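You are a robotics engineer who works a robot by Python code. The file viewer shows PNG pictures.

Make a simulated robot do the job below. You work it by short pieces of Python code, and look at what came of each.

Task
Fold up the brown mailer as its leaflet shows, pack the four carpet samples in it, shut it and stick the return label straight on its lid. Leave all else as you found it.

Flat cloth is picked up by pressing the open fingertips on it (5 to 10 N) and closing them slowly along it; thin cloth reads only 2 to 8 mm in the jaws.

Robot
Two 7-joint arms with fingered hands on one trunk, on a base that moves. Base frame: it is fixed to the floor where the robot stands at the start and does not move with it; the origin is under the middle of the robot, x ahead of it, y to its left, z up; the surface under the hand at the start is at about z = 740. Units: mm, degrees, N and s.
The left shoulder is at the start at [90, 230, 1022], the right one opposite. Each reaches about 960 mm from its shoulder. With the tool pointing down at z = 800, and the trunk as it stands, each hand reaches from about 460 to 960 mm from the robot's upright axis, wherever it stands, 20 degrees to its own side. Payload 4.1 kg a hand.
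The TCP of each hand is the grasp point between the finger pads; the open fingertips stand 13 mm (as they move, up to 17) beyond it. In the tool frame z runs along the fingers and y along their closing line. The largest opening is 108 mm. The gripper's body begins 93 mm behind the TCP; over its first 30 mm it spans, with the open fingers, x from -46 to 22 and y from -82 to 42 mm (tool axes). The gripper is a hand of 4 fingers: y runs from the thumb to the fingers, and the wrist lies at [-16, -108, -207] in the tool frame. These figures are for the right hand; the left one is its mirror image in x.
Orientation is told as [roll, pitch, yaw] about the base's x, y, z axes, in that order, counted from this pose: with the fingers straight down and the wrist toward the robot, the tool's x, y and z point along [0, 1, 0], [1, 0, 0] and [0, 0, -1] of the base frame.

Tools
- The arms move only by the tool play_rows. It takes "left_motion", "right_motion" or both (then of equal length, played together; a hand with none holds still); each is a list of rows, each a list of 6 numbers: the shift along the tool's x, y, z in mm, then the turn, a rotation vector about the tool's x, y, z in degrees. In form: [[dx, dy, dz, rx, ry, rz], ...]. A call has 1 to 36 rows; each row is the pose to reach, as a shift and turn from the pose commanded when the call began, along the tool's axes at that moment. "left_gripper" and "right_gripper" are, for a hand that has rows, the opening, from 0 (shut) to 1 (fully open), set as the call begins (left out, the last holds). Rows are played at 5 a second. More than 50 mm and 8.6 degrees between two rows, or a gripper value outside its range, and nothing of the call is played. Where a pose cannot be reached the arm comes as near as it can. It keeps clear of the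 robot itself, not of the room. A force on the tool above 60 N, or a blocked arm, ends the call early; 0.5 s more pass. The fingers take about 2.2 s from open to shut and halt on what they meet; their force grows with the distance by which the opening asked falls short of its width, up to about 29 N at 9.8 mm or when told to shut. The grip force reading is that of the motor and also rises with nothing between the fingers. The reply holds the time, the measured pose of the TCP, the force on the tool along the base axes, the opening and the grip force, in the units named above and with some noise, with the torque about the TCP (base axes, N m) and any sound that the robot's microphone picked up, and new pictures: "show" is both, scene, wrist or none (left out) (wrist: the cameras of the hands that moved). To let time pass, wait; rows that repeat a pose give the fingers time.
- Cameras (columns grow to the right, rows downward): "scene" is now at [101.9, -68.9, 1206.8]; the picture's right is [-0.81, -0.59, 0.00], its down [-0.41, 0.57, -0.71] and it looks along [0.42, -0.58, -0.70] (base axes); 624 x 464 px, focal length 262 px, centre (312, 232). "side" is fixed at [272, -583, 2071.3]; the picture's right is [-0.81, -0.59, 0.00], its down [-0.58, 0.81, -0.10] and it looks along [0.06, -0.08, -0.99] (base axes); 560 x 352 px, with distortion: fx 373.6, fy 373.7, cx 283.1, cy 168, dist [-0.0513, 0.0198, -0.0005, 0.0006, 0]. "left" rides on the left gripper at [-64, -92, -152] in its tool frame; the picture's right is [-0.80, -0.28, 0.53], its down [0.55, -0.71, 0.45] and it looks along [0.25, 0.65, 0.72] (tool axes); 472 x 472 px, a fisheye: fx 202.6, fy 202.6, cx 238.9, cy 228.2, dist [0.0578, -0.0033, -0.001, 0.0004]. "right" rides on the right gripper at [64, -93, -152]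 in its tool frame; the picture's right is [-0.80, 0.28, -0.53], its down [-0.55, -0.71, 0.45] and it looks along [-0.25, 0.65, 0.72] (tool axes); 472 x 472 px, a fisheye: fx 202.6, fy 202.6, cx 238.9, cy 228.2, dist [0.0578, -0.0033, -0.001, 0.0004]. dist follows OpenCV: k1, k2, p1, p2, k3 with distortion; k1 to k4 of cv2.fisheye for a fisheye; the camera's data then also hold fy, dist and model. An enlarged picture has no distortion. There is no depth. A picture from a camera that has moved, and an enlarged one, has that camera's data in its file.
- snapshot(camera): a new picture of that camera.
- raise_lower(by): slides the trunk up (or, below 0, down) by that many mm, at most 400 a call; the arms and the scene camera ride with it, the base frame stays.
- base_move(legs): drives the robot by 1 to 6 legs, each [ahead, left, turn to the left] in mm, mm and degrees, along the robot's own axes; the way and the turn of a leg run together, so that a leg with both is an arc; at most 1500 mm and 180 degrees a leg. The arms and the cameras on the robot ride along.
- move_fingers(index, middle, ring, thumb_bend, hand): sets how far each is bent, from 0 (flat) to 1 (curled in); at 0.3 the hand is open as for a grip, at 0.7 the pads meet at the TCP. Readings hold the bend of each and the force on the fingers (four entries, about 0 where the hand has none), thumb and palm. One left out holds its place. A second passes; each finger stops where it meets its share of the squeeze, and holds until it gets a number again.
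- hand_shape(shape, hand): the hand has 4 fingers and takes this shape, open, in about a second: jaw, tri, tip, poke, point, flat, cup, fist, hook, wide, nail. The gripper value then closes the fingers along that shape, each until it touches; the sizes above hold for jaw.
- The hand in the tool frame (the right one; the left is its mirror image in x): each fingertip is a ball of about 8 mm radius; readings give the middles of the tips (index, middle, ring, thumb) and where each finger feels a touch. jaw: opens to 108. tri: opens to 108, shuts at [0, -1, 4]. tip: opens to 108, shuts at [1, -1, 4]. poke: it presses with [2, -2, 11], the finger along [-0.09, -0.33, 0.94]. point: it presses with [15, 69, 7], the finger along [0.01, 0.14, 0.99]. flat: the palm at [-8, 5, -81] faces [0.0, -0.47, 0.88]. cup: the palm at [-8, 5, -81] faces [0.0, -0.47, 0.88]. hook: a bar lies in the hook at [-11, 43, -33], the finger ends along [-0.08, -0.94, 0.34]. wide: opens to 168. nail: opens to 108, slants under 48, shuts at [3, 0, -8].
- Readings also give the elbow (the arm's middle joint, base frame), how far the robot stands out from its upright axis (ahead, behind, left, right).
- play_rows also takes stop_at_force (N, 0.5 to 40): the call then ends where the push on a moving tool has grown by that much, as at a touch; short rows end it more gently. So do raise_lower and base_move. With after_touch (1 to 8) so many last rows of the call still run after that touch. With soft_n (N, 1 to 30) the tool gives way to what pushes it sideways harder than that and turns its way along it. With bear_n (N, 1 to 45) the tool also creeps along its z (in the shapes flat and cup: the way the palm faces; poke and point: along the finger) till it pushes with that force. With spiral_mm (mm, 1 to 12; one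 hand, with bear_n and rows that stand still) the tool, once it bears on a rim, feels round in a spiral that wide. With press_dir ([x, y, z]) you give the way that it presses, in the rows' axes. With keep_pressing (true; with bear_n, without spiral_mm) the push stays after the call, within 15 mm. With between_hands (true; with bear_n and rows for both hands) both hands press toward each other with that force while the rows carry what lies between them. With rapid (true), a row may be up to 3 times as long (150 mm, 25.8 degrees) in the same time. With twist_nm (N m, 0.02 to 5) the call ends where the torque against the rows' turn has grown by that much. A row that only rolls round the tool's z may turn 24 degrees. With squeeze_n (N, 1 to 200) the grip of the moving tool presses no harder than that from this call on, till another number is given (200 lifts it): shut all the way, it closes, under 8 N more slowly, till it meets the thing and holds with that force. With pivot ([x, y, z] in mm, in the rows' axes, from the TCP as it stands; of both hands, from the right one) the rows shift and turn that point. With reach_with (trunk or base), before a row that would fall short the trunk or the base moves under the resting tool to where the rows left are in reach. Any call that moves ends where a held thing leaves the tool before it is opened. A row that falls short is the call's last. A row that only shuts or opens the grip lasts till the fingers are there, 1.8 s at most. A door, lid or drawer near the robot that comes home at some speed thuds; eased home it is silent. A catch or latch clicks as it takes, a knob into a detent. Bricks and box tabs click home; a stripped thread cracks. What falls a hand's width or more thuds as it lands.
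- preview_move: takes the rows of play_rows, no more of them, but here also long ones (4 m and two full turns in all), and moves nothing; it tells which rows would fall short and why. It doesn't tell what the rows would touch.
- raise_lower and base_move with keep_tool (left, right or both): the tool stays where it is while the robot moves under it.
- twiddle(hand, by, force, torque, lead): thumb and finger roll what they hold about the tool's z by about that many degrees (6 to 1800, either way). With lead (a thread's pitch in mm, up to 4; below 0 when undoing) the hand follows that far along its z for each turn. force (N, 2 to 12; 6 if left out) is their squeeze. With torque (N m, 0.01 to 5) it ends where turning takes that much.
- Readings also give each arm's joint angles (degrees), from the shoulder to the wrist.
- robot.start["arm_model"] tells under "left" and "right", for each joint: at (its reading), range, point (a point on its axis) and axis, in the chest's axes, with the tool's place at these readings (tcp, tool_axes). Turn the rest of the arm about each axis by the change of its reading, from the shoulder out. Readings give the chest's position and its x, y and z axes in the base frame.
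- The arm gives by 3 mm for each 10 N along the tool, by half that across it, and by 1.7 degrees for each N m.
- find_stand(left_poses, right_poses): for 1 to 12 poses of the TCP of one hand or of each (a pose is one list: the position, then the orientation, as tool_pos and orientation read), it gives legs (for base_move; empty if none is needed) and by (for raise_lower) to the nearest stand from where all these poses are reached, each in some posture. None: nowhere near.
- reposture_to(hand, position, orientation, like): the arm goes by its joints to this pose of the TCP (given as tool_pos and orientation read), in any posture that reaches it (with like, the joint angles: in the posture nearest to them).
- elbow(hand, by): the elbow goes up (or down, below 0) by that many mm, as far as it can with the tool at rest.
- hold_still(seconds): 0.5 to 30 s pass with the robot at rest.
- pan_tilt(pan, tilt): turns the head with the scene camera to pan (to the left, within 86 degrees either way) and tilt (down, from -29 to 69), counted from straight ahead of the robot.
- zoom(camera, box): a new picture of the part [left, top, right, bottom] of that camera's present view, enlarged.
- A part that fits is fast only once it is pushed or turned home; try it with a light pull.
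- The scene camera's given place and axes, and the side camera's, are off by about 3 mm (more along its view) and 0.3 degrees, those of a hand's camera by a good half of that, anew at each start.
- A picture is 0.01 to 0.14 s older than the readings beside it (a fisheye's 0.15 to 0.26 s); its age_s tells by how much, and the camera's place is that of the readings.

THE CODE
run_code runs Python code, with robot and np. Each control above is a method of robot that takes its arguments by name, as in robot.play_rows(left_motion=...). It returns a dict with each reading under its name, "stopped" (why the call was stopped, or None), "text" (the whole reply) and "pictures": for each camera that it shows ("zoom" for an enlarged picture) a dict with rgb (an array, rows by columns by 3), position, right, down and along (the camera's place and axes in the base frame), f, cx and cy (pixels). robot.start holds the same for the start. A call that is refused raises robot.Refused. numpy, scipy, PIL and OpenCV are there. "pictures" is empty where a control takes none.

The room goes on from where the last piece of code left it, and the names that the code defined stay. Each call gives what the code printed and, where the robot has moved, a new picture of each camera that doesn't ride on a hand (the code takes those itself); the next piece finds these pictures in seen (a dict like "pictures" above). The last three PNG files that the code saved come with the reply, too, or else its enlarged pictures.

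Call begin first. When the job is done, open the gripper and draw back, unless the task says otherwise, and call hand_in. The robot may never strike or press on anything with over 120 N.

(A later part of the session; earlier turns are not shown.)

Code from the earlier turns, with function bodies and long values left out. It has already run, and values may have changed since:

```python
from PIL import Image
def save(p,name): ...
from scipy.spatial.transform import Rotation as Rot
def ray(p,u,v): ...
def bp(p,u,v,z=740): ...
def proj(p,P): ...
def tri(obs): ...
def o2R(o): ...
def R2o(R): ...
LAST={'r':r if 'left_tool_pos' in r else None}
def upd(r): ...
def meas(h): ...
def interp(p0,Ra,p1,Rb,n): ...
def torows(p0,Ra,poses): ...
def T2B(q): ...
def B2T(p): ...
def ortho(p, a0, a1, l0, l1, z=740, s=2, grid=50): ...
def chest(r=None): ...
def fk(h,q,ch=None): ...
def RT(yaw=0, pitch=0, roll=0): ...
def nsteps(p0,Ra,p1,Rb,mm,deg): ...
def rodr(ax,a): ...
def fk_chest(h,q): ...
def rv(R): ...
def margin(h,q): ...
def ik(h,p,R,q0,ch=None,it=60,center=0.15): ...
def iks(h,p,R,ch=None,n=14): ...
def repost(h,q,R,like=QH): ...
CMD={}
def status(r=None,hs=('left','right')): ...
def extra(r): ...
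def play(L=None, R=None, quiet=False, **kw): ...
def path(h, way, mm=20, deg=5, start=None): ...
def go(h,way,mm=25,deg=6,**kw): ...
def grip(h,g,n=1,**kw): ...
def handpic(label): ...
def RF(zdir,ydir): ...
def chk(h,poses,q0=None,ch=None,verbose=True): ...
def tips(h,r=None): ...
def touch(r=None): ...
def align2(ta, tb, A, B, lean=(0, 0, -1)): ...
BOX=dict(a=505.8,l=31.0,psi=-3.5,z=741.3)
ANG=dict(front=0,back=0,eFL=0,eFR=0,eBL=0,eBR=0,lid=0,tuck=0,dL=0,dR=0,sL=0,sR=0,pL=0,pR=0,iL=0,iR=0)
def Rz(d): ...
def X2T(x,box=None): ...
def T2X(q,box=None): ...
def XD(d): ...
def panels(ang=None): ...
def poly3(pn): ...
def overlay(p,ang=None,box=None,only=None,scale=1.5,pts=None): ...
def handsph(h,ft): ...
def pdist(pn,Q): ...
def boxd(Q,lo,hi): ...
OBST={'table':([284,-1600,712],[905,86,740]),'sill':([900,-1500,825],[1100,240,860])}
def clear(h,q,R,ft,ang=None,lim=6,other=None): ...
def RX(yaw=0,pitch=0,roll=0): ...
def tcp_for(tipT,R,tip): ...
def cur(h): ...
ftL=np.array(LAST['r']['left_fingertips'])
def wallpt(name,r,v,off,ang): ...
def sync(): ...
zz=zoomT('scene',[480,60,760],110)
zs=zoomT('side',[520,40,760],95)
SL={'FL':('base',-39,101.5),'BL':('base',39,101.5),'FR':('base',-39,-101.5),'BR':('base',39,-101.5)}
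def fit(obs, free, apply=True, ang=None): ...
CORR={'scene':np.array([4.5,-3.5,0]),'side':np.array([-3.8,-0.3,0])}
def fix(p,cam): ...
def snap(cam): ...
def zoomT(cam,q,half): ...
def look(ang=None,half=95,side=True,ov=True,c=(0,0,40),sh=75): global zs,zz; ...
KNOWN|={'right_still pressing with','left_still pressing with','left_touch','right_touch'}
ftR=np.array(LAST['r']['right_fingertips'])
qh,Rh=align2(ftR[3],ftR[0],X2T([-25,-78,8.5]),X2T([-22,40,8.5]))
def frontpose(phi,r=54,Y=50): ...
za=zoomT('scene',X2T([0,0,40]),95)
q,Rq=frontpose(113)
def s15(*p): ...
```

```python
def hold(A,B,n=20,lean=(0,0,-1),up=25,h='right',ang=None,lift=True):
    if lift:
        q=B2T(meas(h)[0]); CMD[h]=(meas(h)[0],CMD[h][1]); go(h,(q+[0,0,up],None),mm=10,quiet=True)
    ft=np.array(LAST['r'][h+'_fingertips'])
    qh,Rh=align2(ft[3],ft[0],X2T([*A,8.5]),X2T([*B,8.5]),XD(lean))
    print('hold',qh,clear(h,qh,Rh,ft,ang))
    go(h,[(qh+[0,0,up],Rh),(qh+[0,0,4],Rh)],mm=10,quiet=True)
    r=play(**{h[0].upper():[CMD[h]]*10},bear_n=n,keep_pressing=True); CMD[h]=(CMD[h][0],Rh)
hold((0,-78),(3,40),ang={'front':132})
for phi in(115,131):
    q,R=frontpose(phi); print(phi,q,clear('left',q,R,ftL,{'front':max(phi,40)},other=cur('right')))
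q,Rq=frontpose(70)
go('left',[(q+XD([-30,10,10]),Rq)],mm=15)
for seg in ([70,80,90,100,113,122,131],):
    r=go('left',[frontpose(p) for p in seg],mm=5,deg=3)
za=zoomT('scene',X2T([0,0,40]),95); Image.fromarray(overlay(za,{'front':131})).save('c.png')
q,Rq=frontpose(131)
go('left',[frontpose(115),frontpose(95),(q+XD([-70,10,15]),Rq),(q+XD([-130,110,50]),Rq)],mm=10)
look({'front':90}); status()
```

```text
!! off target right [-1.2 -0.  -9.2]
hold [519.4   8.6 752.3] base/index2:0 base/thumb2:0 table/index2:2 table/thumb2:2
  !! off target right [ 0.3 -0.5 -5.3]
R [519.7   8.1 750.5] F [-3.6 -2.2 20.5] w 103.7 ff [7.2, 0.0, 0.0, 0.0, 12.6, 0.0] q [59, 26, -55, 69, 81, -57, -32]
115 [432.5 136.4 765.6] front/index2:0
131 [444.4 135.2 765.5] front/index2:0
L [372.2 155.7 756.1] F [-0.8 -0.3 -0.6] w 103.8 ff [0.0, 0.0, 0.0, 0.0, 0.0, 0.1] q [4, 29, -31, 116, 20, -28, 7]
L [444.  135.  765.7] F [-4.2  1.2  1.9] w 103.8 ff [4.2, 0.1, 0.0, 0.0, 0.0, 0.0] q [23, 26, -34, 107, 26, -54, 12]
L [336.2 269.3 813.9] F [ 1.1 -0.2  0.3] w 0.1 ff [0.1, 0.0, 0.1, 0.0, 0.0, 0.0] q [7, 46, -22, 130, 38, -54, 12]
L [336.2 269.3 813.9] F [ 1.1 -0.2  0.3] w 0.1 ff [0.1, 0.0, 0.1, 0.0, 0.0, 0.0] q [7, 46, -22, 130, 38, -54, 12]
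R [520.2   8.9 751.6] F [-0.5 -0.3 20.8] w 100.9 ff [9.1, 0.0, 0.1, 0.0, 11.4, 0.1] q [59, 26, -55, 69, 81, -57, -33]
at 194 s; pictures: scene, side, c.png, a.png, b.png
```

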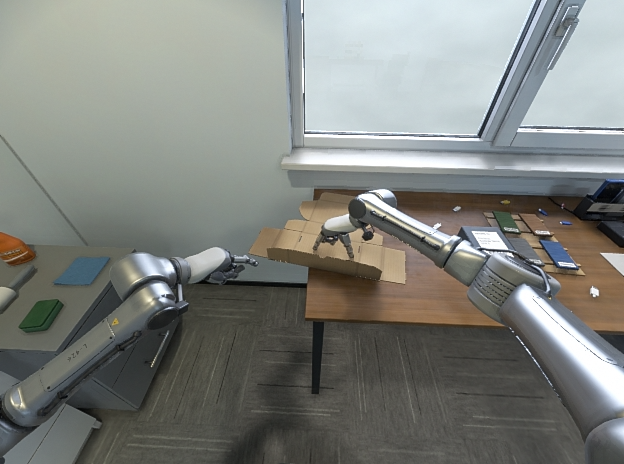

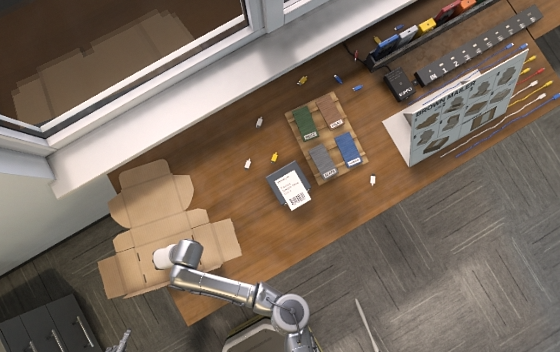

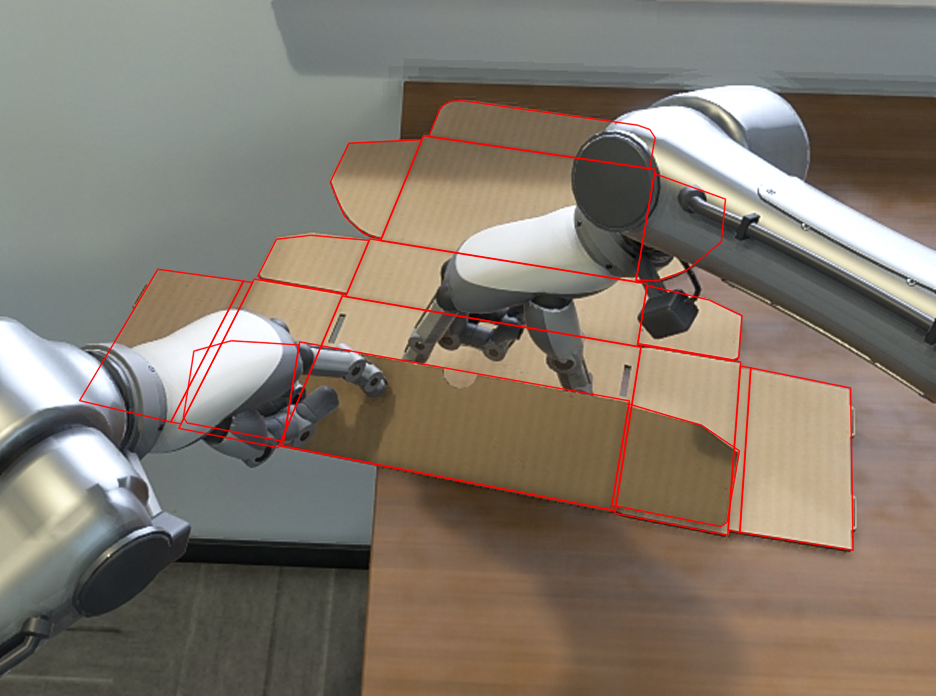

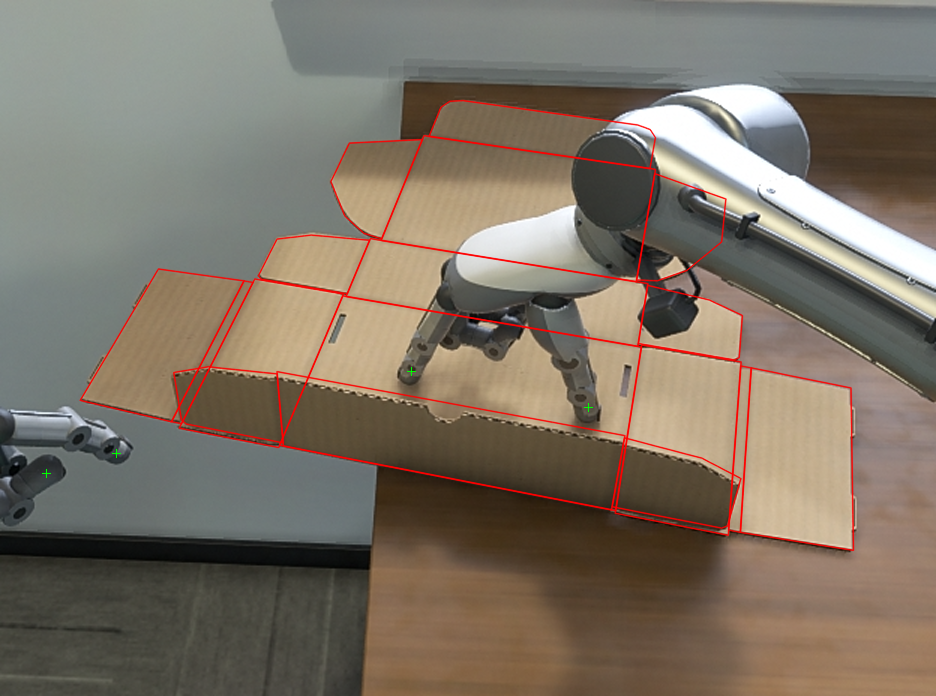

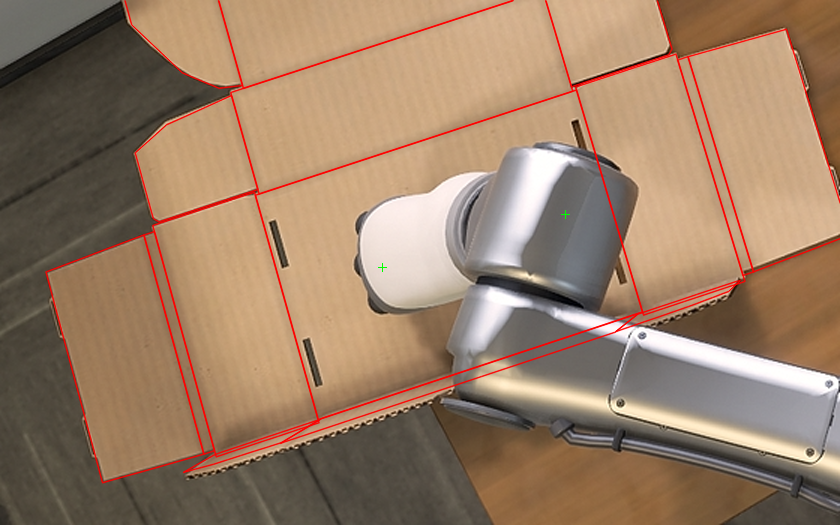

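```python
ANG['front']=86.5
def backpose(phi,r=60):
    pit=np.interp(phi,[0,30,90,133],[-62,-58,-35,-10]); R=RX(np.interp(phi,[0,30,90,133],[-80,-88,-100,-100]),pit)
    Y=np.interp(phi,[0,20,60,90],[122,122,100,75])
    return tcp_for(wallpt('lid',r,Y,-9.3,{'back':phi}),R,ftL[0]),R
for phi in(-8,0,15,30,45,60,75,90,110,133):
    q,R=backpose(phi); print(phi,q,clear('left',q,R,ftL,{'back':max(phi,0)},other=cur('right')), '| R:',clear(*cur('right'),{'back':max(phi,0)}))
c,C=chest(); print(B2T(c))
for d in ([100,60,-100],[150,60,-100],[150,100,-200],[150,100,0]):
    ch=(c+T2B(d),C); print(d)
    chk('left',path('left',[backpose(p) for p in(-8,)]),ch=ch)
    chk('left',path('left',[backpose(p) for p in(-8,30,60,90,133)]),ch=ch); chk('right',[CMD['right']]*3,ch=ch)
```

```text
-8 [758.2 141.2 652.4] dL/index1:3 dL/index2:3 | R: base/index2:-3 base/thumb2:-2 table/index2:0 table/thumb2:0
0 [760.7 140.7 670.1] dL/index2:-10 dL/index1:-4 | R: base/index2:-3 base/thumb2:-2 table/index2:0 table/thumb2:0
15 [761.1 142.1 704.7] dL/index2:-10 dL/index1:-4 | R: base/index2:-3 base/thumb2:-2 table/index2:0 table/thumb2:0
30 [752.2 139.5 737.7] dL/index2:-9 dL/index1:-6 | R: base/index2:-3 base/thumb2:-2 table/index2:0 table/thumb2:0
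45 [735.5 139.4 769.6] lid/index2:6 dL/index2:-10 dL/index1:-8 | R: base/index2:-3 base/thumb2:-2 table/index2:0 table/thumb2:0
60 [712.6 139.9 796.3] lid/index2:1 dL/index1:-10 dL/index2:-10 | R: base/index2:-3 base/thumb2:-2 table/index2:0 table/thumb2:0
75 [684.5 136.5 816.2] lid/index2:-1 dL/index1:-3 dL/index2:-3 | R: base/index2:-3 base/thumb2:-2 table/index2:0 table/thumb2:0
90 [653.8 132.9 828.4] lid/index2:0 lid/index1:5 dL/index2:4 dL/index1:5 | R: base/index2:-3 base/thumb2:-2 table/index2:0 table/thumb2:0
110 [612.8 147.8 836. ] lid/index2:0 | R: base/index2:-3 base/thumb2:-2 lid/wrist:-35 lid/palm:-14 lid/ring1:-1 tuck/wrist:-23 dR/wrist:-42 dR/palm:5 table/index2:0 table/thumb2:0
133 [569.9 160.9 827.9] lid/index2:0 | R: base/index2:-3 base/thumb2:-2 back/ring1:-9 back/ring2:-8 back/middle1:5 lid/palm:-12 lid/thumb1:-11 lid/ring1:-10 lid/index1:-9 lid/ring2:-9 lid/middle1:-9 lid/cam:-2 lid/middle2:-2 tuck/cam:-1 dR/cam:-1 table/index2:0 table/thumb2:0
[-211.2   39.2 1148.5]
[100, 60, -100]
left min margin 0 max err 173.6 end q [ 57.   9.  27.  26.  89. -93. -97.] elbow [309. 352. 873.] wrist [624. 373. 736.]
left min margin 0 max err 173.6 end q [ 64.  25. -28.  69.  97. -97. -62.] elbow [328. 420. 935.] wrist [ 636.  288. 1013.]
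right min margin 39 max err 0.0 end q [ 54.  47. -53. 105.  80. -61. -14.] elbow [ 267. -350.  932.] wrist [ 505. -103.  956.]
[150, 60, -100]
left min margin 0 max err 169.1 end q [  69.   16. -147.   29.   86.   95.   42.] elbow [372. 365. 900.] wrist [664. 371. 718.]
left min margin 0 max err 1060.6 end q [ 68.  39. -60.  63. -58.  80.  98.] elbow [369. 485. 979.] wrist [ 636.  288. 1013.]
right min margin 28 max err 0.0 end q [ 51.  51. -53. 116.  76. -60.  -7.] elbow [ 296. -374.  930.] wrist [ 505. -103.  956.]
[150, 100, -200]
left min margin 0 max err 222.9 end q [ 61.   7.  26.  29.  89. -92. -91.] elbow [370. 372. 794.] wrist [698. 377. 690.]
left min margin 0 max err 1770.2 end q [  36.  147.   80.    2.  164. -115. -172.] elbow [-139.  577. 1243.] wrist [-200.  799. 1493.]
right min margin 25 max err 0.0 end q [ 57.  59. -46. 119.  89. -65.  -8.] elbow [ 291. -364.  893.] wrist [ 505. -103.  956.]
[150, 100, 0]
left min margin 0 max err 197.8 end q [  60.    8. -147.   16.   87.   90.   43.] elbow [336. 369. 935.] wrist [632. 367. 761.]
left min margin 0 max err 1169.5 end q [ 64.  31. -65.  56. -59.  73.  92.] elbow [ 369.  487. 1032.] wrist [ 636.  288. 1013.]
right min margin 35 max err 0.0 end q [ 42.  50. -55. 109.  73. -54. -18.] elbow [ 260. -342.  983.] wrist [ 505. -103.  956.]
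at 194 s; pictures: none, as the robot has not moved
```

```python
B0=dict(BOX)
def backpose(phi,r=62):
    pit=np.interp(phi,[0,30,90,133],[-62,-55,-35,-10]); R=RX(np.interp(phi,[0,30,90,133],[-100,-108,-108,-100]),pit)
    Y=np.interp(phi,[0,20,60,90],[85,85,80,70])
    return tcp_for(wallpt('lid',r,Y,-9.3,{'back':phi}),R,ftL[0]),R
for psi in(25,40):
  BOX.update(a=490,l=15,psi=psi)
  for phi in(-10,0,15,30,45,60,90,110,133):
    q,R=backpose(phi)
    if psi==40: print(phi,q,clear('left',q,R,ftL,{'back':max(phi,0)}))
  qh,Rh=align2(ftR[3],ftR[0],X2T([0,-78,8.5]),X2T([3,40,8.5]))
  for d in ([60,60,-100],[120,60,-150]):
    ch=(c+T2B(d),C); print(psi,d)
    chk('left',path('left',[backpose(p) for p in(-10,30,60,90,133)]),ch=ch); chk('right',path('right',[(qh,Rh)]),ch=ch)
BOX.update(B0)
```

```text
25 [60, 60, -100]
left min margin 0 max err 63.1 end q [ 49.  39. -36. 114.  76. -70.  -9.] elbow [219. 526. 884.] wrist [ 428.  286. 1014.]
right min margin 35 max err 0.0 end q [ 62.  40. -51.  84. 103. -80. -61.] elbow [ 267. -296.  952.] wrist [548. -99. 959.]
25 [120, 60, -150]
left min margin 0 max err 151.7 end q [ 103.   62. -115.  110.  -32.   16.  124.] elbow [ 282.  557. 1147.] wrist [ 428.  286. 1015.]
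right min margin 34 max err 0.0 end q [ 62.  48. -51. 101. 107. -77. -50.] elbow [ 308. -343.  928.] wrist [548. -99. 959.]
-10 [585.6 243.4 647.7] dL/index1:6
0 [588.4 245.7 670.1] lid/index2:-6 dL/index1:-10 dL/index2:-10 dL/middle1:-5 dL/ring1:-2 dL/palm:1
15 [587.6 247.9 706.1] lid/index2:-6 dL/index1:-11 dL/index2:-9 dL/middle1:-2 dL/palm:4 dL/ring1:5
30 [581.5 243.4 740.7] lid/index2:-4 dL/index1:-10 dL/index2:-10 dL/middle1:3 dL/palm:5
45 [566.5 234.4 772.6] lid/index2:-4 lid/index1:4 dL/index1:-9 dL/index2:-8 dL/palm:6
60 [546.5 220.8 799.2] lid/index2:-2 lid/index1:2 dL/index1:-4 dL/index2:-4
90 [501.2 179.6 830.4] lid/index2:0
110 [459.9 156.4 837.9] lid/index2:0
133 [417.4 129.8 829.4] lid/index2:0
40 [60, 60, -100]
left min margin 0 max err 7.3 end q [  99.   57. -117.  121.   23.  -15.   78.] elbow [ 244.  539. 1173.] wrist [ 360.  261. 1015.]
right min margin 26 max err 0.0 end q [ 66.  35. -52.  74. 107. -89. -77.] elbow [ 285. -263.  963.] wrist [576. -80. 959.]
40 [120, 60, -150]
left min margin 0 max err 157.0 end q [ 100.   64. -108.  136.   36.  -26.   68.] elbow [ 277.  570. 1135.] wrist [ 360.  261. 1014.]
right min margin 29 max err 0.0 end q [ 66.  44. -52.  94. 112. -86. -65.] elbow [ 326. -316.  937.] wrist [576. -80. 959.]
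at 194 s; pictures: none, as the robot has not moved
```

```python
def best(h,way,ch,n=8):
    poses=path(h,way[1:],30,8,start=(T2B(way[0][0]),way[0][1])); res=[]
    for m,q,pts in iks(h,T2B(way[0][0]),way[0][1],ch,n):
        o=chk(h,poses,q,ch,verbose=False)
        if max(x[1] for x in o)<2: res.append((round(min([m]+[x[0] for x in o])),q.round().astype(int).tolist(),o[-1][2].round().astype(int).tolist(),round(min(x[3][3][2] for x in o))))
    return sorted(res,reverse=True)
def backpose(phi,r=62):
    pit=np.interp(phi,[0,30,90,133],[-60,-55,-35,-10]); R=RX(np.interp(phi,[0,30,90,133],[-92,-100,-108,-100]),pit)
    Y=np.interp(phi,[0,20,60,90],[90,90,80,70])
    return tcp_for(wallpt('lid',r,Y,-9.3,{'back':phi}),R,ftL[0]),R
for psi in(25,45):
  BOX.update(a=470,l=15,psi=psi)
  for d in ([60,0,-100],[60,0,-250],[130,0,-100],[130,0,-250],[130,100,-200]):
    ch=(c+T2B(d),C); print(psi,d,best('left',[backpose(p) for p in(-10,30,60,90,133)],ch)[:2])
BOX.update(B0)
```

```text
25 [60, 0, -100] []
25 [60, 0, -250] [(42, [51, 45, -68, 55, 15, 56, 55], [99, 70, -96, 99, -38, 40, 130], 763), (30, [42, 25, -11, 41, -49, 70, 79], [84, 67, -73, 97, -54, 50, 142], 681)]
25 [130, 0, -100] [(30, [37, 36, -62, 46, 7, 64, 46], [89, 70, -106, 114, -46, 19, 128], 822), (30, [32, 25, -25, 37, -33, 72, 60], [75, 70, -85, 112, -64, 30, 142], 776)]
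25 [130, 0, -250] [(31, [41, 53, -61, 76, 12, 46, 52], [102, 76, -99, 113, -42, 35, 137], 754), (27, [31, 37, -27, 67, -31, 55, 78], [92, 76, -84, 112, -51, 41, 145], 668)]
25 [130, 100, -200] [(31, [33, 32, -41, 68, -20, 44, 65], [111, 60, -114, 113, -39, 17, 140], 704), (13, [27, 11, 6, 84, 97, -65, -70], [60, 45, -39, 131, 78, -71, 15], 637)]
45 [60, 0, -100] [(20, [47, 52, -81, 60, -132, -52, -152], [116, 57, -125, 115, -125, 7, -120], 919), (14, [22, 41, -47, 72, 14, 37, 32], [96, 67, -116, 130, 20, -20, 78], 795)]
45 [60, 0, -250] [(13, [18, 38, -20, 84, -36, 31, 79], [127, 68, -129, 116, -44, 14, 159], 638), (10, [16, 21, 7, 103, 91, -48, -54], [60, 56, -34, 134, 75, -74, 30], 578)]
45 [130, 0, -100] [(8, [6, 19, -3, 73, -52, 51, 70], [112, 63, -139, 134, -20, -21, 121], 700), (3, [8, 37, -31, 81, -10, 36, 45], [94, 70, -118, 141, 11, -29, 84], 754)]
45 [130, 0, -250] [(0, [38, 72, -61, 97, -132, -32, -155], [155, 53, -147, 127, -131, -7, -92], 841)]
45 [130, 100, -200] [(11, [30, 55, -50, 97, -140, -20, -161], [112, 57, -96, 123, -107, 33, -128], 789), (3, [9, 26, -21, 94, -51, 25, 80], [115, 58, -114, 141, 30, -32, 91], 629)]
at 194 s; pictures: none, as the robot has not moved
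```

```python
def resync(h,keepR=True,n=3):
    ps=[];Rs=[]
    for i in range(n):
        upd(robot.hold_still(seconds=0.5)); m=meas(h); ps.append(m[0]); Rs.append(m[1])
    CMD[h]=(np.mean(ps,0),Rot.from_matrix(np.array(Rs)).mean().as_matrix())
def release(h,d=(0,0,35)):
    p,R=meas(h); CMD[h]=(p,R); go(h,(B2T(p)+np.array(d),None),mm=10,quiet=True); resync(h)
release('right',(0,0,110))
upd(robot.hand_shape(shape='jaw',hand='right')); grip('right',0.5,2,quiet=True)
Rg=RX(0); qg=X2T([-76.5,-45,42])
print(clear('right',qg,Rg,LAST['r']['right_fingertips']))
go('right',[(qg+[0,0,70],Rg),(qg,Rg)],mm=15)
grip('right',0.0,3,squeeze_n=12); print(LAST['r']['right_fingertips'],touch())
look(side=False)
```

```text
!! off target right [-2.3 -0.7 -8.4]

R [442.8  -4.4 782.2] F [0.9 1.  0.7] w 53.5 ff [0.0, 0.0, 0.0, 0.1, 0.1, 0.1] q [47, 24, -60, 101, 16, -93, 82]
R [442.6  -4.2 782.5] F [0.5 0.3 0.9] w 0.1 ff [5.3, 2.6, 2.6, 0.0, 10.6, 0.1] q [47, 25, -60, 101, 16, -93, 82]
[[7.6, 2.8, 4.3], [-9.9, 4.7, 4.6], [-27.4, 3.0, 0.0], [1.2, -10.5, 3.1]] {'right': [[8.1, -2.5, 4.5], [-10.0, -2.3, 5.5], [-27.0, -3.2, 0.7], [0.6, -5.2, 1.3]]}
at 208 s; pictures: scene, side, a.png
```

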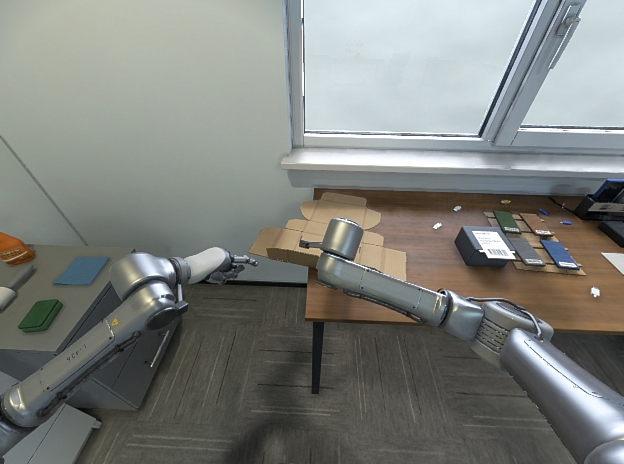

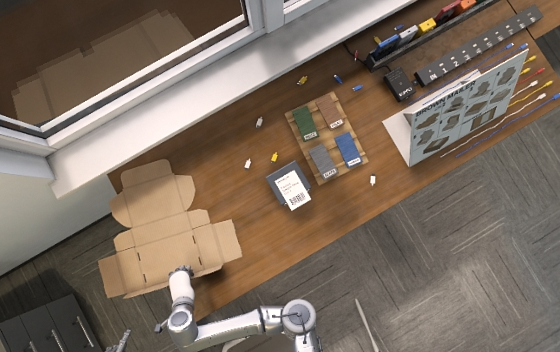

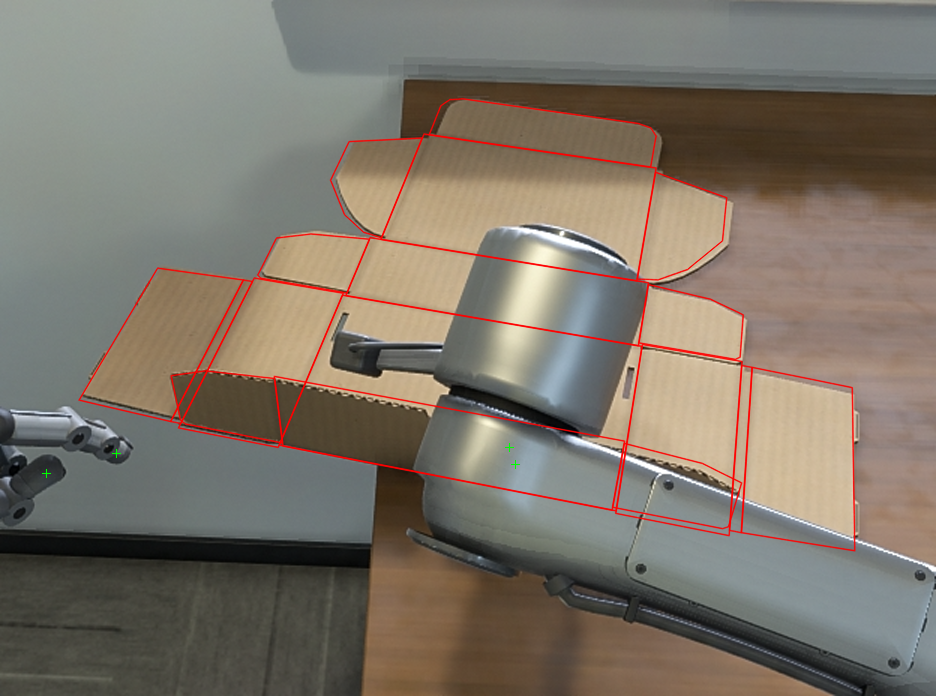

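```python
go('left',([380,400,900],RT(-60,-30)))
def carry(h,xg,new,n=14,dz=0,**kw):
    b0=dict(BOX); poses=[]; p0,Rr=CMD[h]; x0=T2X(B2T(p0))
    for t in np.linspace(0,1,n+1)[1:]:
        b={k:b0[k]+(new.get(k,b0[k])-b0[k])*t for k in b0}
        poses.append((T2B(X2T(x0,b)+[0,0,dz*min(1,t*4,(1-t)*4)]),Rz(b['psi']-b0['psi'])@Rr))
    r=play(**{h[0].upper():poses},**kw); BOX.update(new); return r
carry('right',None,dict(a=470,l=12,psi=26),n=18)
grip('right',0.5,3)
q=B2T(CMD['right'][0]); go('right',[(q+[0,0,70],None),([430,-220,930],RT(70))])
look(half=110,sh=95)
```

```text
L [380.1 402.3 898.5] F [-0.8  1.   0.4] w 0.1 ff [0.0, 0.0, 0.1, 0.0, 0.0, 0.1] q [14, 65, -4, 105, 115, -55, -50]
R [421.9 -62.6 780.5] F [-0.2 -0.5  3.2] w 0.1 ff [11.5, 0.1, 0.7, 0.0, 12.3, 0.1] q [44, 43, -60, 112, 32, -66, 50]
R [421.7 -62.8 779.3] F [-0.3 -0.  -1.8] w 53.8 ff [0.0, 0.0, 0.0, 0.0, 0.1, 0.0] q [44, 43, -60, 112, 32, -66, 50]
  !! off target right [ 2.9 -2.7 -4.5]
R [ 432.9 -222.7  925.5] F [ 0.   0.1 -0.2] w 53.8 ff [0.0, 0.0, 0.0, 0.0, 0.0, 0.0] q [56, 67, -47, 104, 101, -64, -27]
at 220 s; pictures: scene, side, a.png, b.png
```

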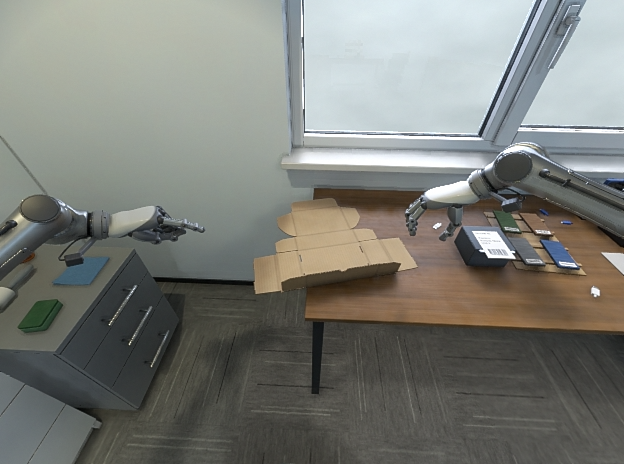

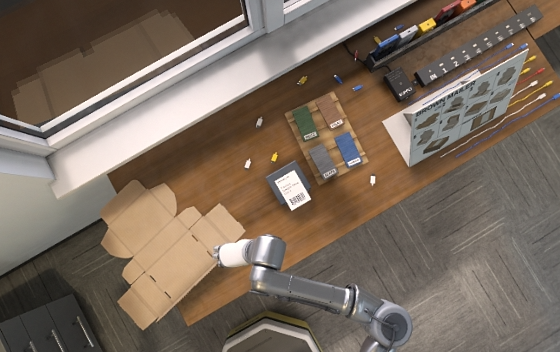

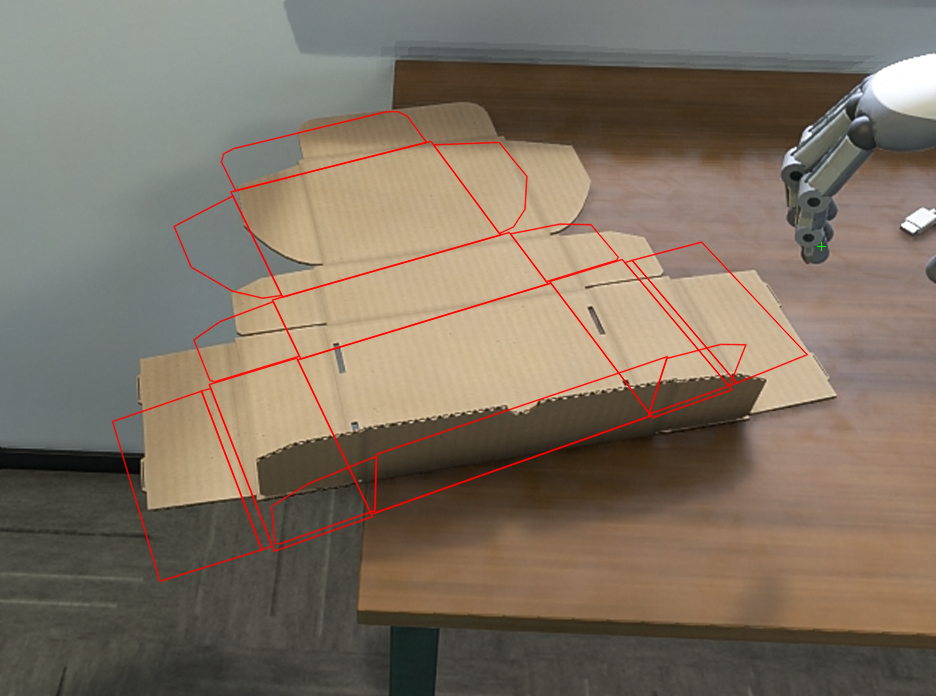

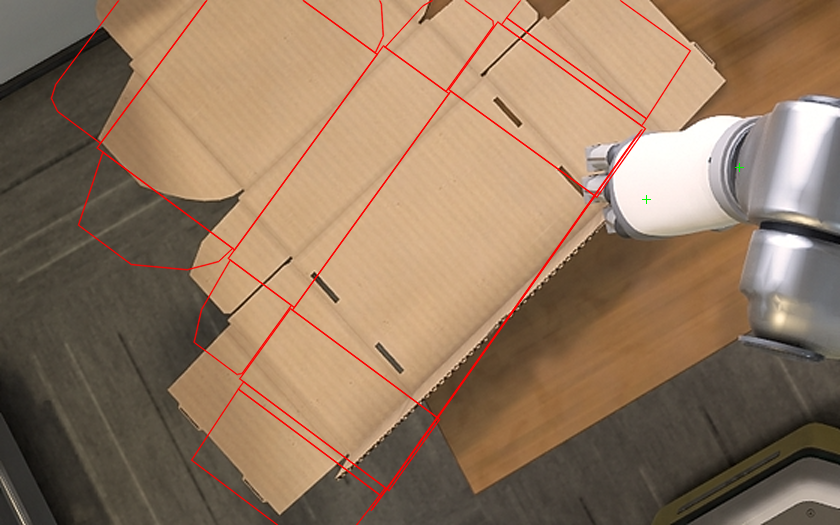

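```python
fit([(zs,SL['FL'],s15(389,358)),(zs,SL['BL'],s15(325,288)),(zs,SL['BR'],s15(507,112)),(zz,SL['BL'],s15(339,358)),(zz,SL['BR'],s15(597,320)),(zz,('eFR',69,50),s15(767,379)),(zs,('eFL',69,50),s15(337,477))],['a','l','psi','front'])
for d in ([130,0,-100],[160,40,-100],[160,40,-200]):
    ch=(c+T2B(d),C); print(d,best('left',[backpose(p) for p in(-10,30,60,90,133)],ch)[:2])
for phi in(-10,0,15,30,45,60,90,110,133):
    q,R=backpose(phi); print(phi,q,clear('left',q,R,ftL,{'back':max(phi,0)}))
```

```text
{'a': 480.9, 'l': 1.4, 'psi': 14.9, 'front': 81.6} res [0, 0, 0, -1, 1, 0, 1, 0, 0, -1, 0, -1, -1, 2]
[130, 0, -100] []
[160, 40, -100] [(20, [48, 22, -72, 22, 9, 78, 49], [86, 62, -100, 108, -45, 26, 123], 828), (17, [42, 11, 16, 41, 100, -86, -97], [44, 45, -35, 127, 83, -71, -11], 788)]
[160, 40, -200] [(36, [42, 31, -46, 50, -17, 63, 65], [91, 66, -90, 108, -47, 38, 133], 735), (17, [36, 16, 5, 67, 107, -77, -77], [56, 49, -32, 127, 94, -72, -4], 680)]
-10 [657.8 176.  648.8] dL/index1:4 dL/index2:5
0 [661.3 176.9 671.2] lid/index2:-3 dL/index2:-10 dL/index1:-8 dL/middle1:-1 dL/ring1:4
15 [661.4 178.5 706.7] lid/index2:-3 dL/index2:-10 dL/index1:-8 dL/middle1:2
30 [654.1 175.1 740.7] lid/index2:-4 dL/index1:-11 dL/index2:-10 dL/middle1:4
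45 [638.1 171.1 772.6] lid/index2:-4 dL/index1:-11 dL/index2:-11 dL/palm:5
60 [615.9 165.  799.2] lid/index2:-3 lid/index1:1 dL/index1:-6 dL/index2:-6 dL/palm:5
90 [560.7 145.8 830.4] lid/index2:1
110 [513.4 142.3 837.9] lid/index2:1
133 [463.7 136.1 829.4] lid/index2:0
at 220 s; pictures: none, as the robot has not moved
```

```python
def go(h,way,mm=25,deg=6,fixup=False,**kw):
    if isinstance(way,tuple): way=[way]
    r=play(**{h[0].upper():path(h,way,mm,deg)},**(dict(kw,quiet=True) if fixup else kw))
    if fixup and not r['stopped']:
        tgt=CMD[h]; resync(h); r=play(**{h[0].upper():[tgt]*2},quiet=kw.get('quiet',False))
    return r
def resync_all():
    for h in CMD: resync(h)
go('right',([360,-260,1130],RT(70)),quiet=True); go('left',([380,400,1080],RT(-60,-30)),quiet=True)
r=upd(robot.base_move(legs=[[160,40,0]])); print(r['stopped'],B2T([*r['robot x, y, heading'][:2],0]))
r=upd(robot.raise_lower(by=-160)); resync_all(); status(); print(r['chest position'])
r=upd(robot.pan_tilt(pan=0,tilt=42))
upd(robot.hand_shape(shape='tip',hand='right')); grip('right',1.0,2,quiet=True)
ftR=np.array(LAST['r']['right_fingertips'])
qh,Rh=align2(ftR[3],ftR[0],X2T([-30,-85,8.5]),X2T([10,28,8.5]))
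print(clear('right',qh,Rh,ftR,{'back':88}))
o=chk('right',path('right',[(qh+[0,0,90],Rh),(qh,Rh)]))
q0,Rq=backpose(-14)
o=chk('left',path('left',[(q0+XD([0,130,30]),Rq),(q0+XD([0,110,-10]),Rq),(q0,Rq)]+[backpose(p) for p in(0,30,60,90,133)]))
print(robot.preview_move(left_motion=torows(*CMD['left'],[(T2B(q),R) for q,R in[(q0+XD([0,130,30]),Rq),(q0+XD([0,110,-10]),Rq),(q0,Rq)]+[backpose(p) for p in(0,30,60,90,133)]]))['text'])
```

```text
None [-48.5  78.4   0. ]
L [543.4 440.4 918.4] F [-0.8  0.4 -0.1] w 0.1 ff [0.0, 0.0, 0.0, 0.0, 0.1, 0.0] q [24, 75, 2, 108, 121, -60, -35]
R [ 521.9 -223.   966.1] F [ 0.3 -0.1  0.2] w 53.8 ff [0.1, 0.0, 0.1, 0.1, 0.1, 0.1] q [65, 82, -35, 110, 118, -77, -21]
[-8.1, 88.5, 995.7]
base/index2:0 base/thumb2:0 table/index2:2 table/thumb2:2
right min margin 16 max err 0.0 end q [ 57.  61. -55. 127.  86. -57.  -8.] elbow [ 299. -435.  940.] wrist [ 476. -140.  958.]
left min margin 15 max err 0.0 end q [ 52.  50. -36. 129.  89. -69.  -7.] elbow [312. 556. 881.] wrist [ 468.  280. 1014.]
every row is in reach
left fingertips at the last pose, as now bent (base frame): [[440.0, -131.0, 841.0], [494.0, -60.0, 888.0], [511.0, -62.0, 895.0], [457.0, -97.0, 864.0]]
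at 235 s; pictures: scene, side
```

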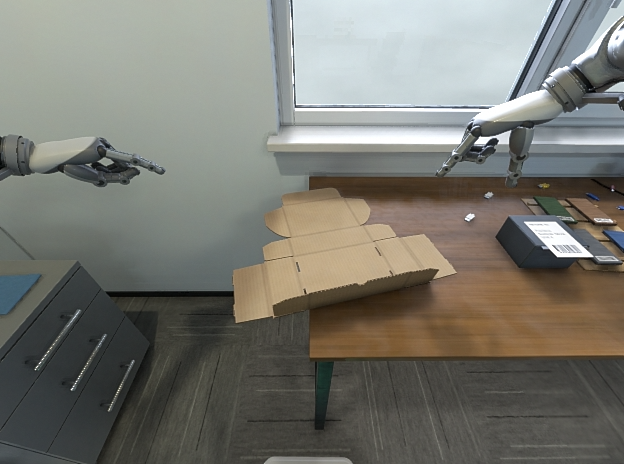

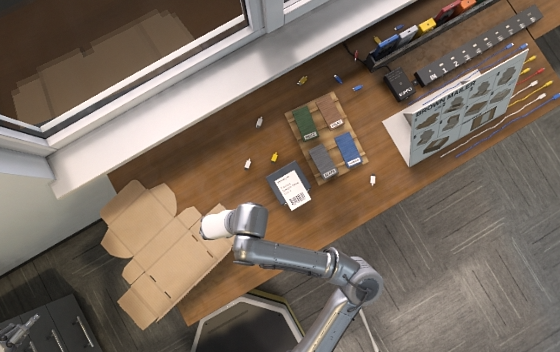

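```python
print('cabinet corner',B2T(tri([(fix(seen['scene'],'scene'),78,262),(fix(seen['side'],'side'),57,293)])[0]))
def hold(A,B,n=20,lean=(0,0,-1),up=25,h='right',ang=None):
    ft=np.array(LAST['r'][h+'_fingertips'])
    qh,Rh=align2(ft[3],ft[0],X2T([*A,8.5]),X2T([*B,8.5]),XD(lean))
    print('hold',qh,clear(h,qh,Rh,ft,ang))
    go(h,[(qh+[0,0,up],Rh)],mm=20,quiet=True,fixup=True); go(h,[(qh+[0,0,4],Rh)],mm=10,quiet=True)
    r=play(**{h[0].upper():[CMD[h]]*10},bear_n=n,keep_pressing=True); CMD[h]=(CMD[h][0],Rh)
hold((-30,-85),(10,28),up=90,n=20)
go('left',[(q0+XD([0,140,40]),Rq),(q0+XD([0,110,-10]),Rq)],fixup=True)
go('left',[(q0,Rq)],mm=12)
look(half=150,sh=100)
```

```text
cabinet corner [565.4 569.8 690.1]
hold [475.3 -27.6 752.7] base/index2:0 base/thumb2:0 table/index2:2 table/thumb2:2
R [474.6 -28.4 751.2] F [-1.3 -1.8 21. ] w 108.0 ff [7.0, 0.1, 0.0, 0.1, 13.7, 0.0] q [55, 60, -53, 128, 85, -60, -7]
L [626.6 281.5 630.2] F [ 0.4 -0.  -0.2] w 0.1 ff [0.0, 0.1, 0.1, 0.0, 0.0, 0.0] q [32, 28, -2, 56, 125, -82, -91]
L [656.9 176.4 642.1] F [ 0.5  0.3 -0.1] w 0.1 ff [0.0, 0.0, 0.0, 0.0, 0.0, 0.0] q [36, 22, -8, 58, 122, -72, -89]
at 254 s; pictures: scene, side, a.png, b.png
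```

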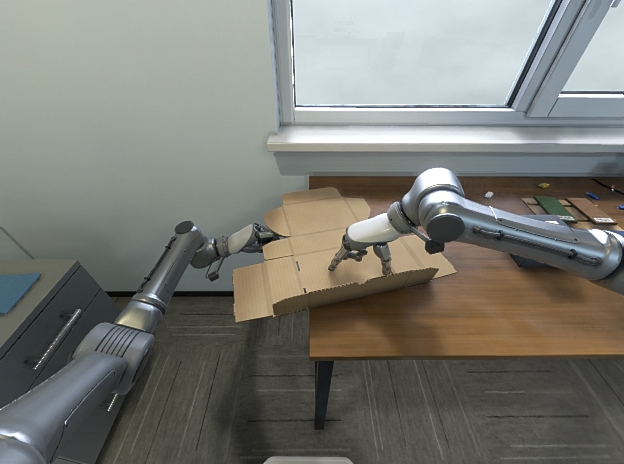

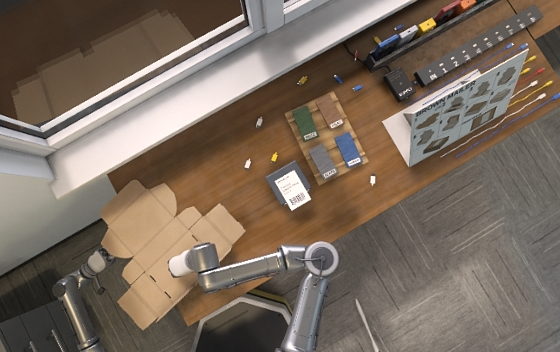

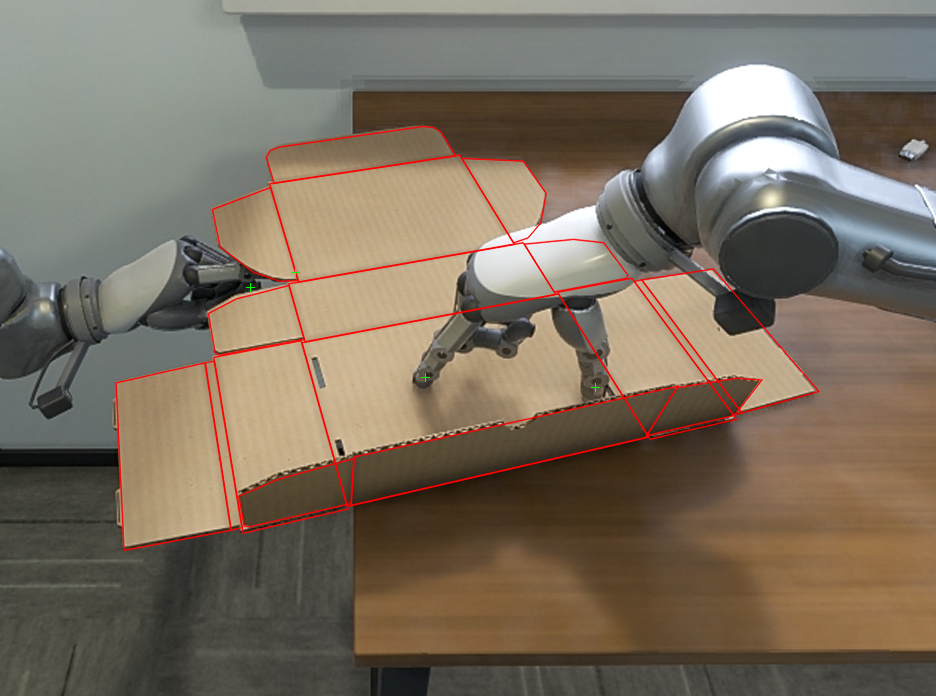

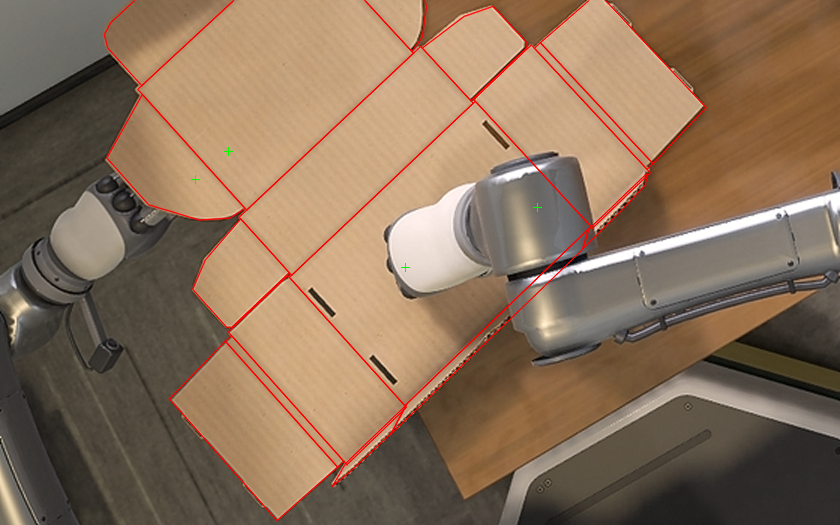

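```python
OBST['cabinet']=([200,560,0],[900,1200,700])
for seg in ([-8,0,10,20],[30,45]):
    r=go('left',[backpose(p) for p in seg],mm=8,deg=3); print(touch())
look({'back':45},half=170,sh=100)
```

```text
L [661.8 179.4 718.9] F [-0.6  1.  -1.8] w 0.1 ff [1.8, 0.1, 0.1, 0.0, 0.0, 0.0] q [40, 26, -9, 66, 121, -73, -78]
{'left': [[-16.6, 63.3, -45.9], None, None, None], 'right': [[3.8, 64.5, 9.3], None, None, [-4.5, -69.3, 7.9]]}
L [638.5 171.2 773.4] F [ 1.2  0.5 -0.5] w 103.7 ff [1.8, 0.0, 0.1, 0.0, 0.1, 0.0] q [42, 32, -14, 78, 120, -71, -66]
{'left': [[-20.8, 62.3, -46.1], None, None, None], 'right': [[3.3, 63.7, 9.0], None, None, [-5.4, -69.0, 8.0]]}
at 261 s; pictures: scene, side, a.png, b.png
```

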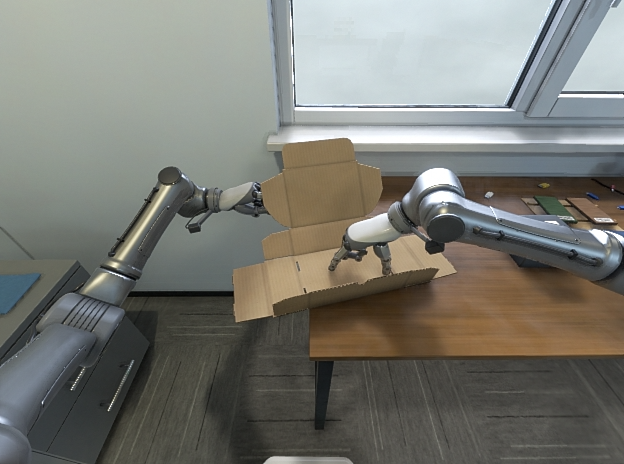

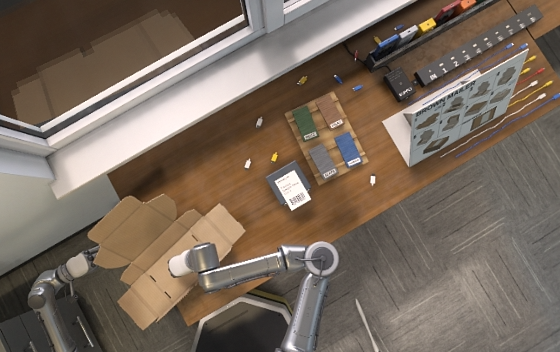

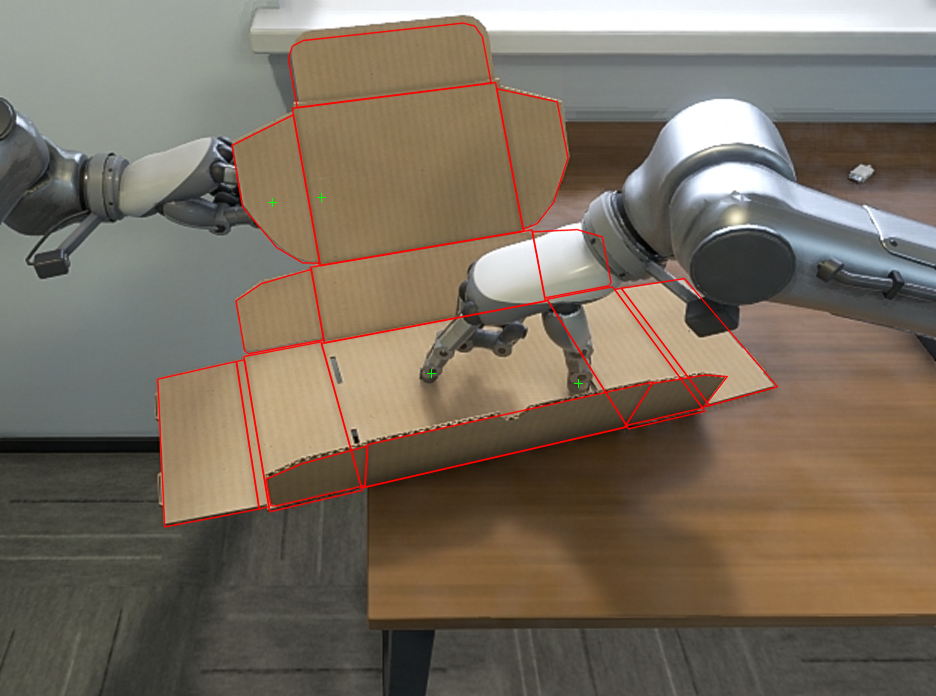

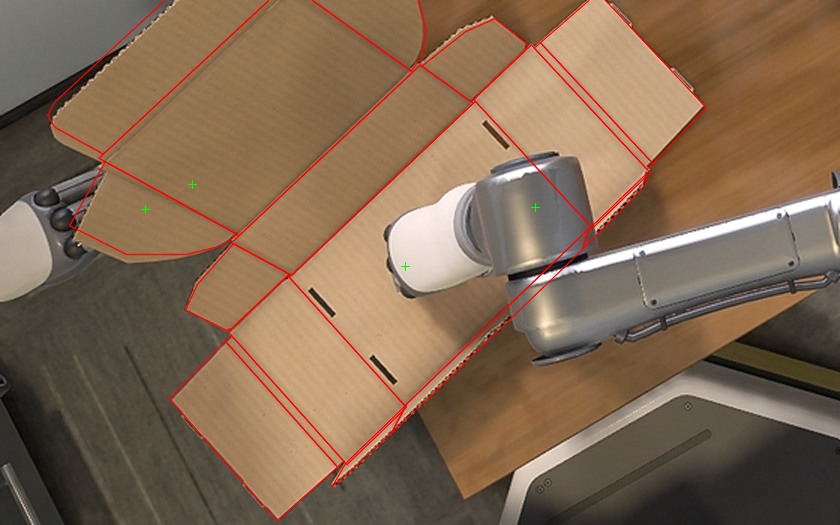

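```python
r=go('left',[backpose(p) for p in (60,75,88)],mm=8,deg=3)
q,Rq=backpose(88)
r=go('left',[backpose(75),(backpose(60)[0]+XD([18,10,0]),backpose(65)[1])],mm=8,deg=3); print(touch())
release('right',(0,0,95))
qh,Rh=align2(ftR[3],ftR[0],X2T([-55,-205,8.5]),X2T([55,-205,8.5]))
for ph in(90,110,133): print(clear('right',qh,Rh,ftR,{'back':ph},lim=25))
o=chk('right',path('right',[(qh+[0,0,90],Rh),(qh,Rh)]))
look({'back':57},half=170,sh=100)
```

```text
L [565.5 148.9 831.1] F [1.  0.8 0.8] w 103.7 ff [1.7, 0.0, 0.0, 0.1, 0.1, 0.0] q [46, 41, -22, 100, 114, -68, -45]
L [630.2 180.8 798.9] F [ 0.   0.2 -0.9] w 0.2 ff [0.4, 0.0, 0.1, 0.1, 0.0, 0.1] q [46, 36, -17, 81, 118, -74, -60]
{'left': [[-21.0, 61.1, -46.1], None, None, None], 'right': [[1.9, 62.1, 9.9], None, None, [-5.1, -68.2, 7.9]]}
  !! off target right [-0.9 -0.4 -6.9]
eBR/index1:21 eBR/index2:21 sR/index2:21 sR/thumb2:21 pR/index2:15 pR/thumb2:15 iR/index2:0 iR/thumb2:0 table/index2:2 table/thumb2:2
eBR/index1:15 eBR/index2:16 sR/index2:21 sR/thumb2:21 pR/index2:15 pR/thumb2:15 iR/index2:0 iR/thumb2:0 table/index2:2 table/thumb2:2
eBR/index2:20 eBR/index1:22 lid/cam:22 tuck/cam:15 dR/palm:18 dR/cam:21 sR/index2:21 sR/thumb2:21 pR/index2:15 pR/thumb2:15 iR/index2:0 iR/thumb2:0 table/index2:2 table/thumb2:2
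right min margin 9 max err 0.0 end q [ 48.  77. -58. 132.  44. -63.  64.] elbow [ 213. -498.  966.] wrist [ 428. -231.  958.]
at 274 s; pictures: scene, side, a.png, b.png
```

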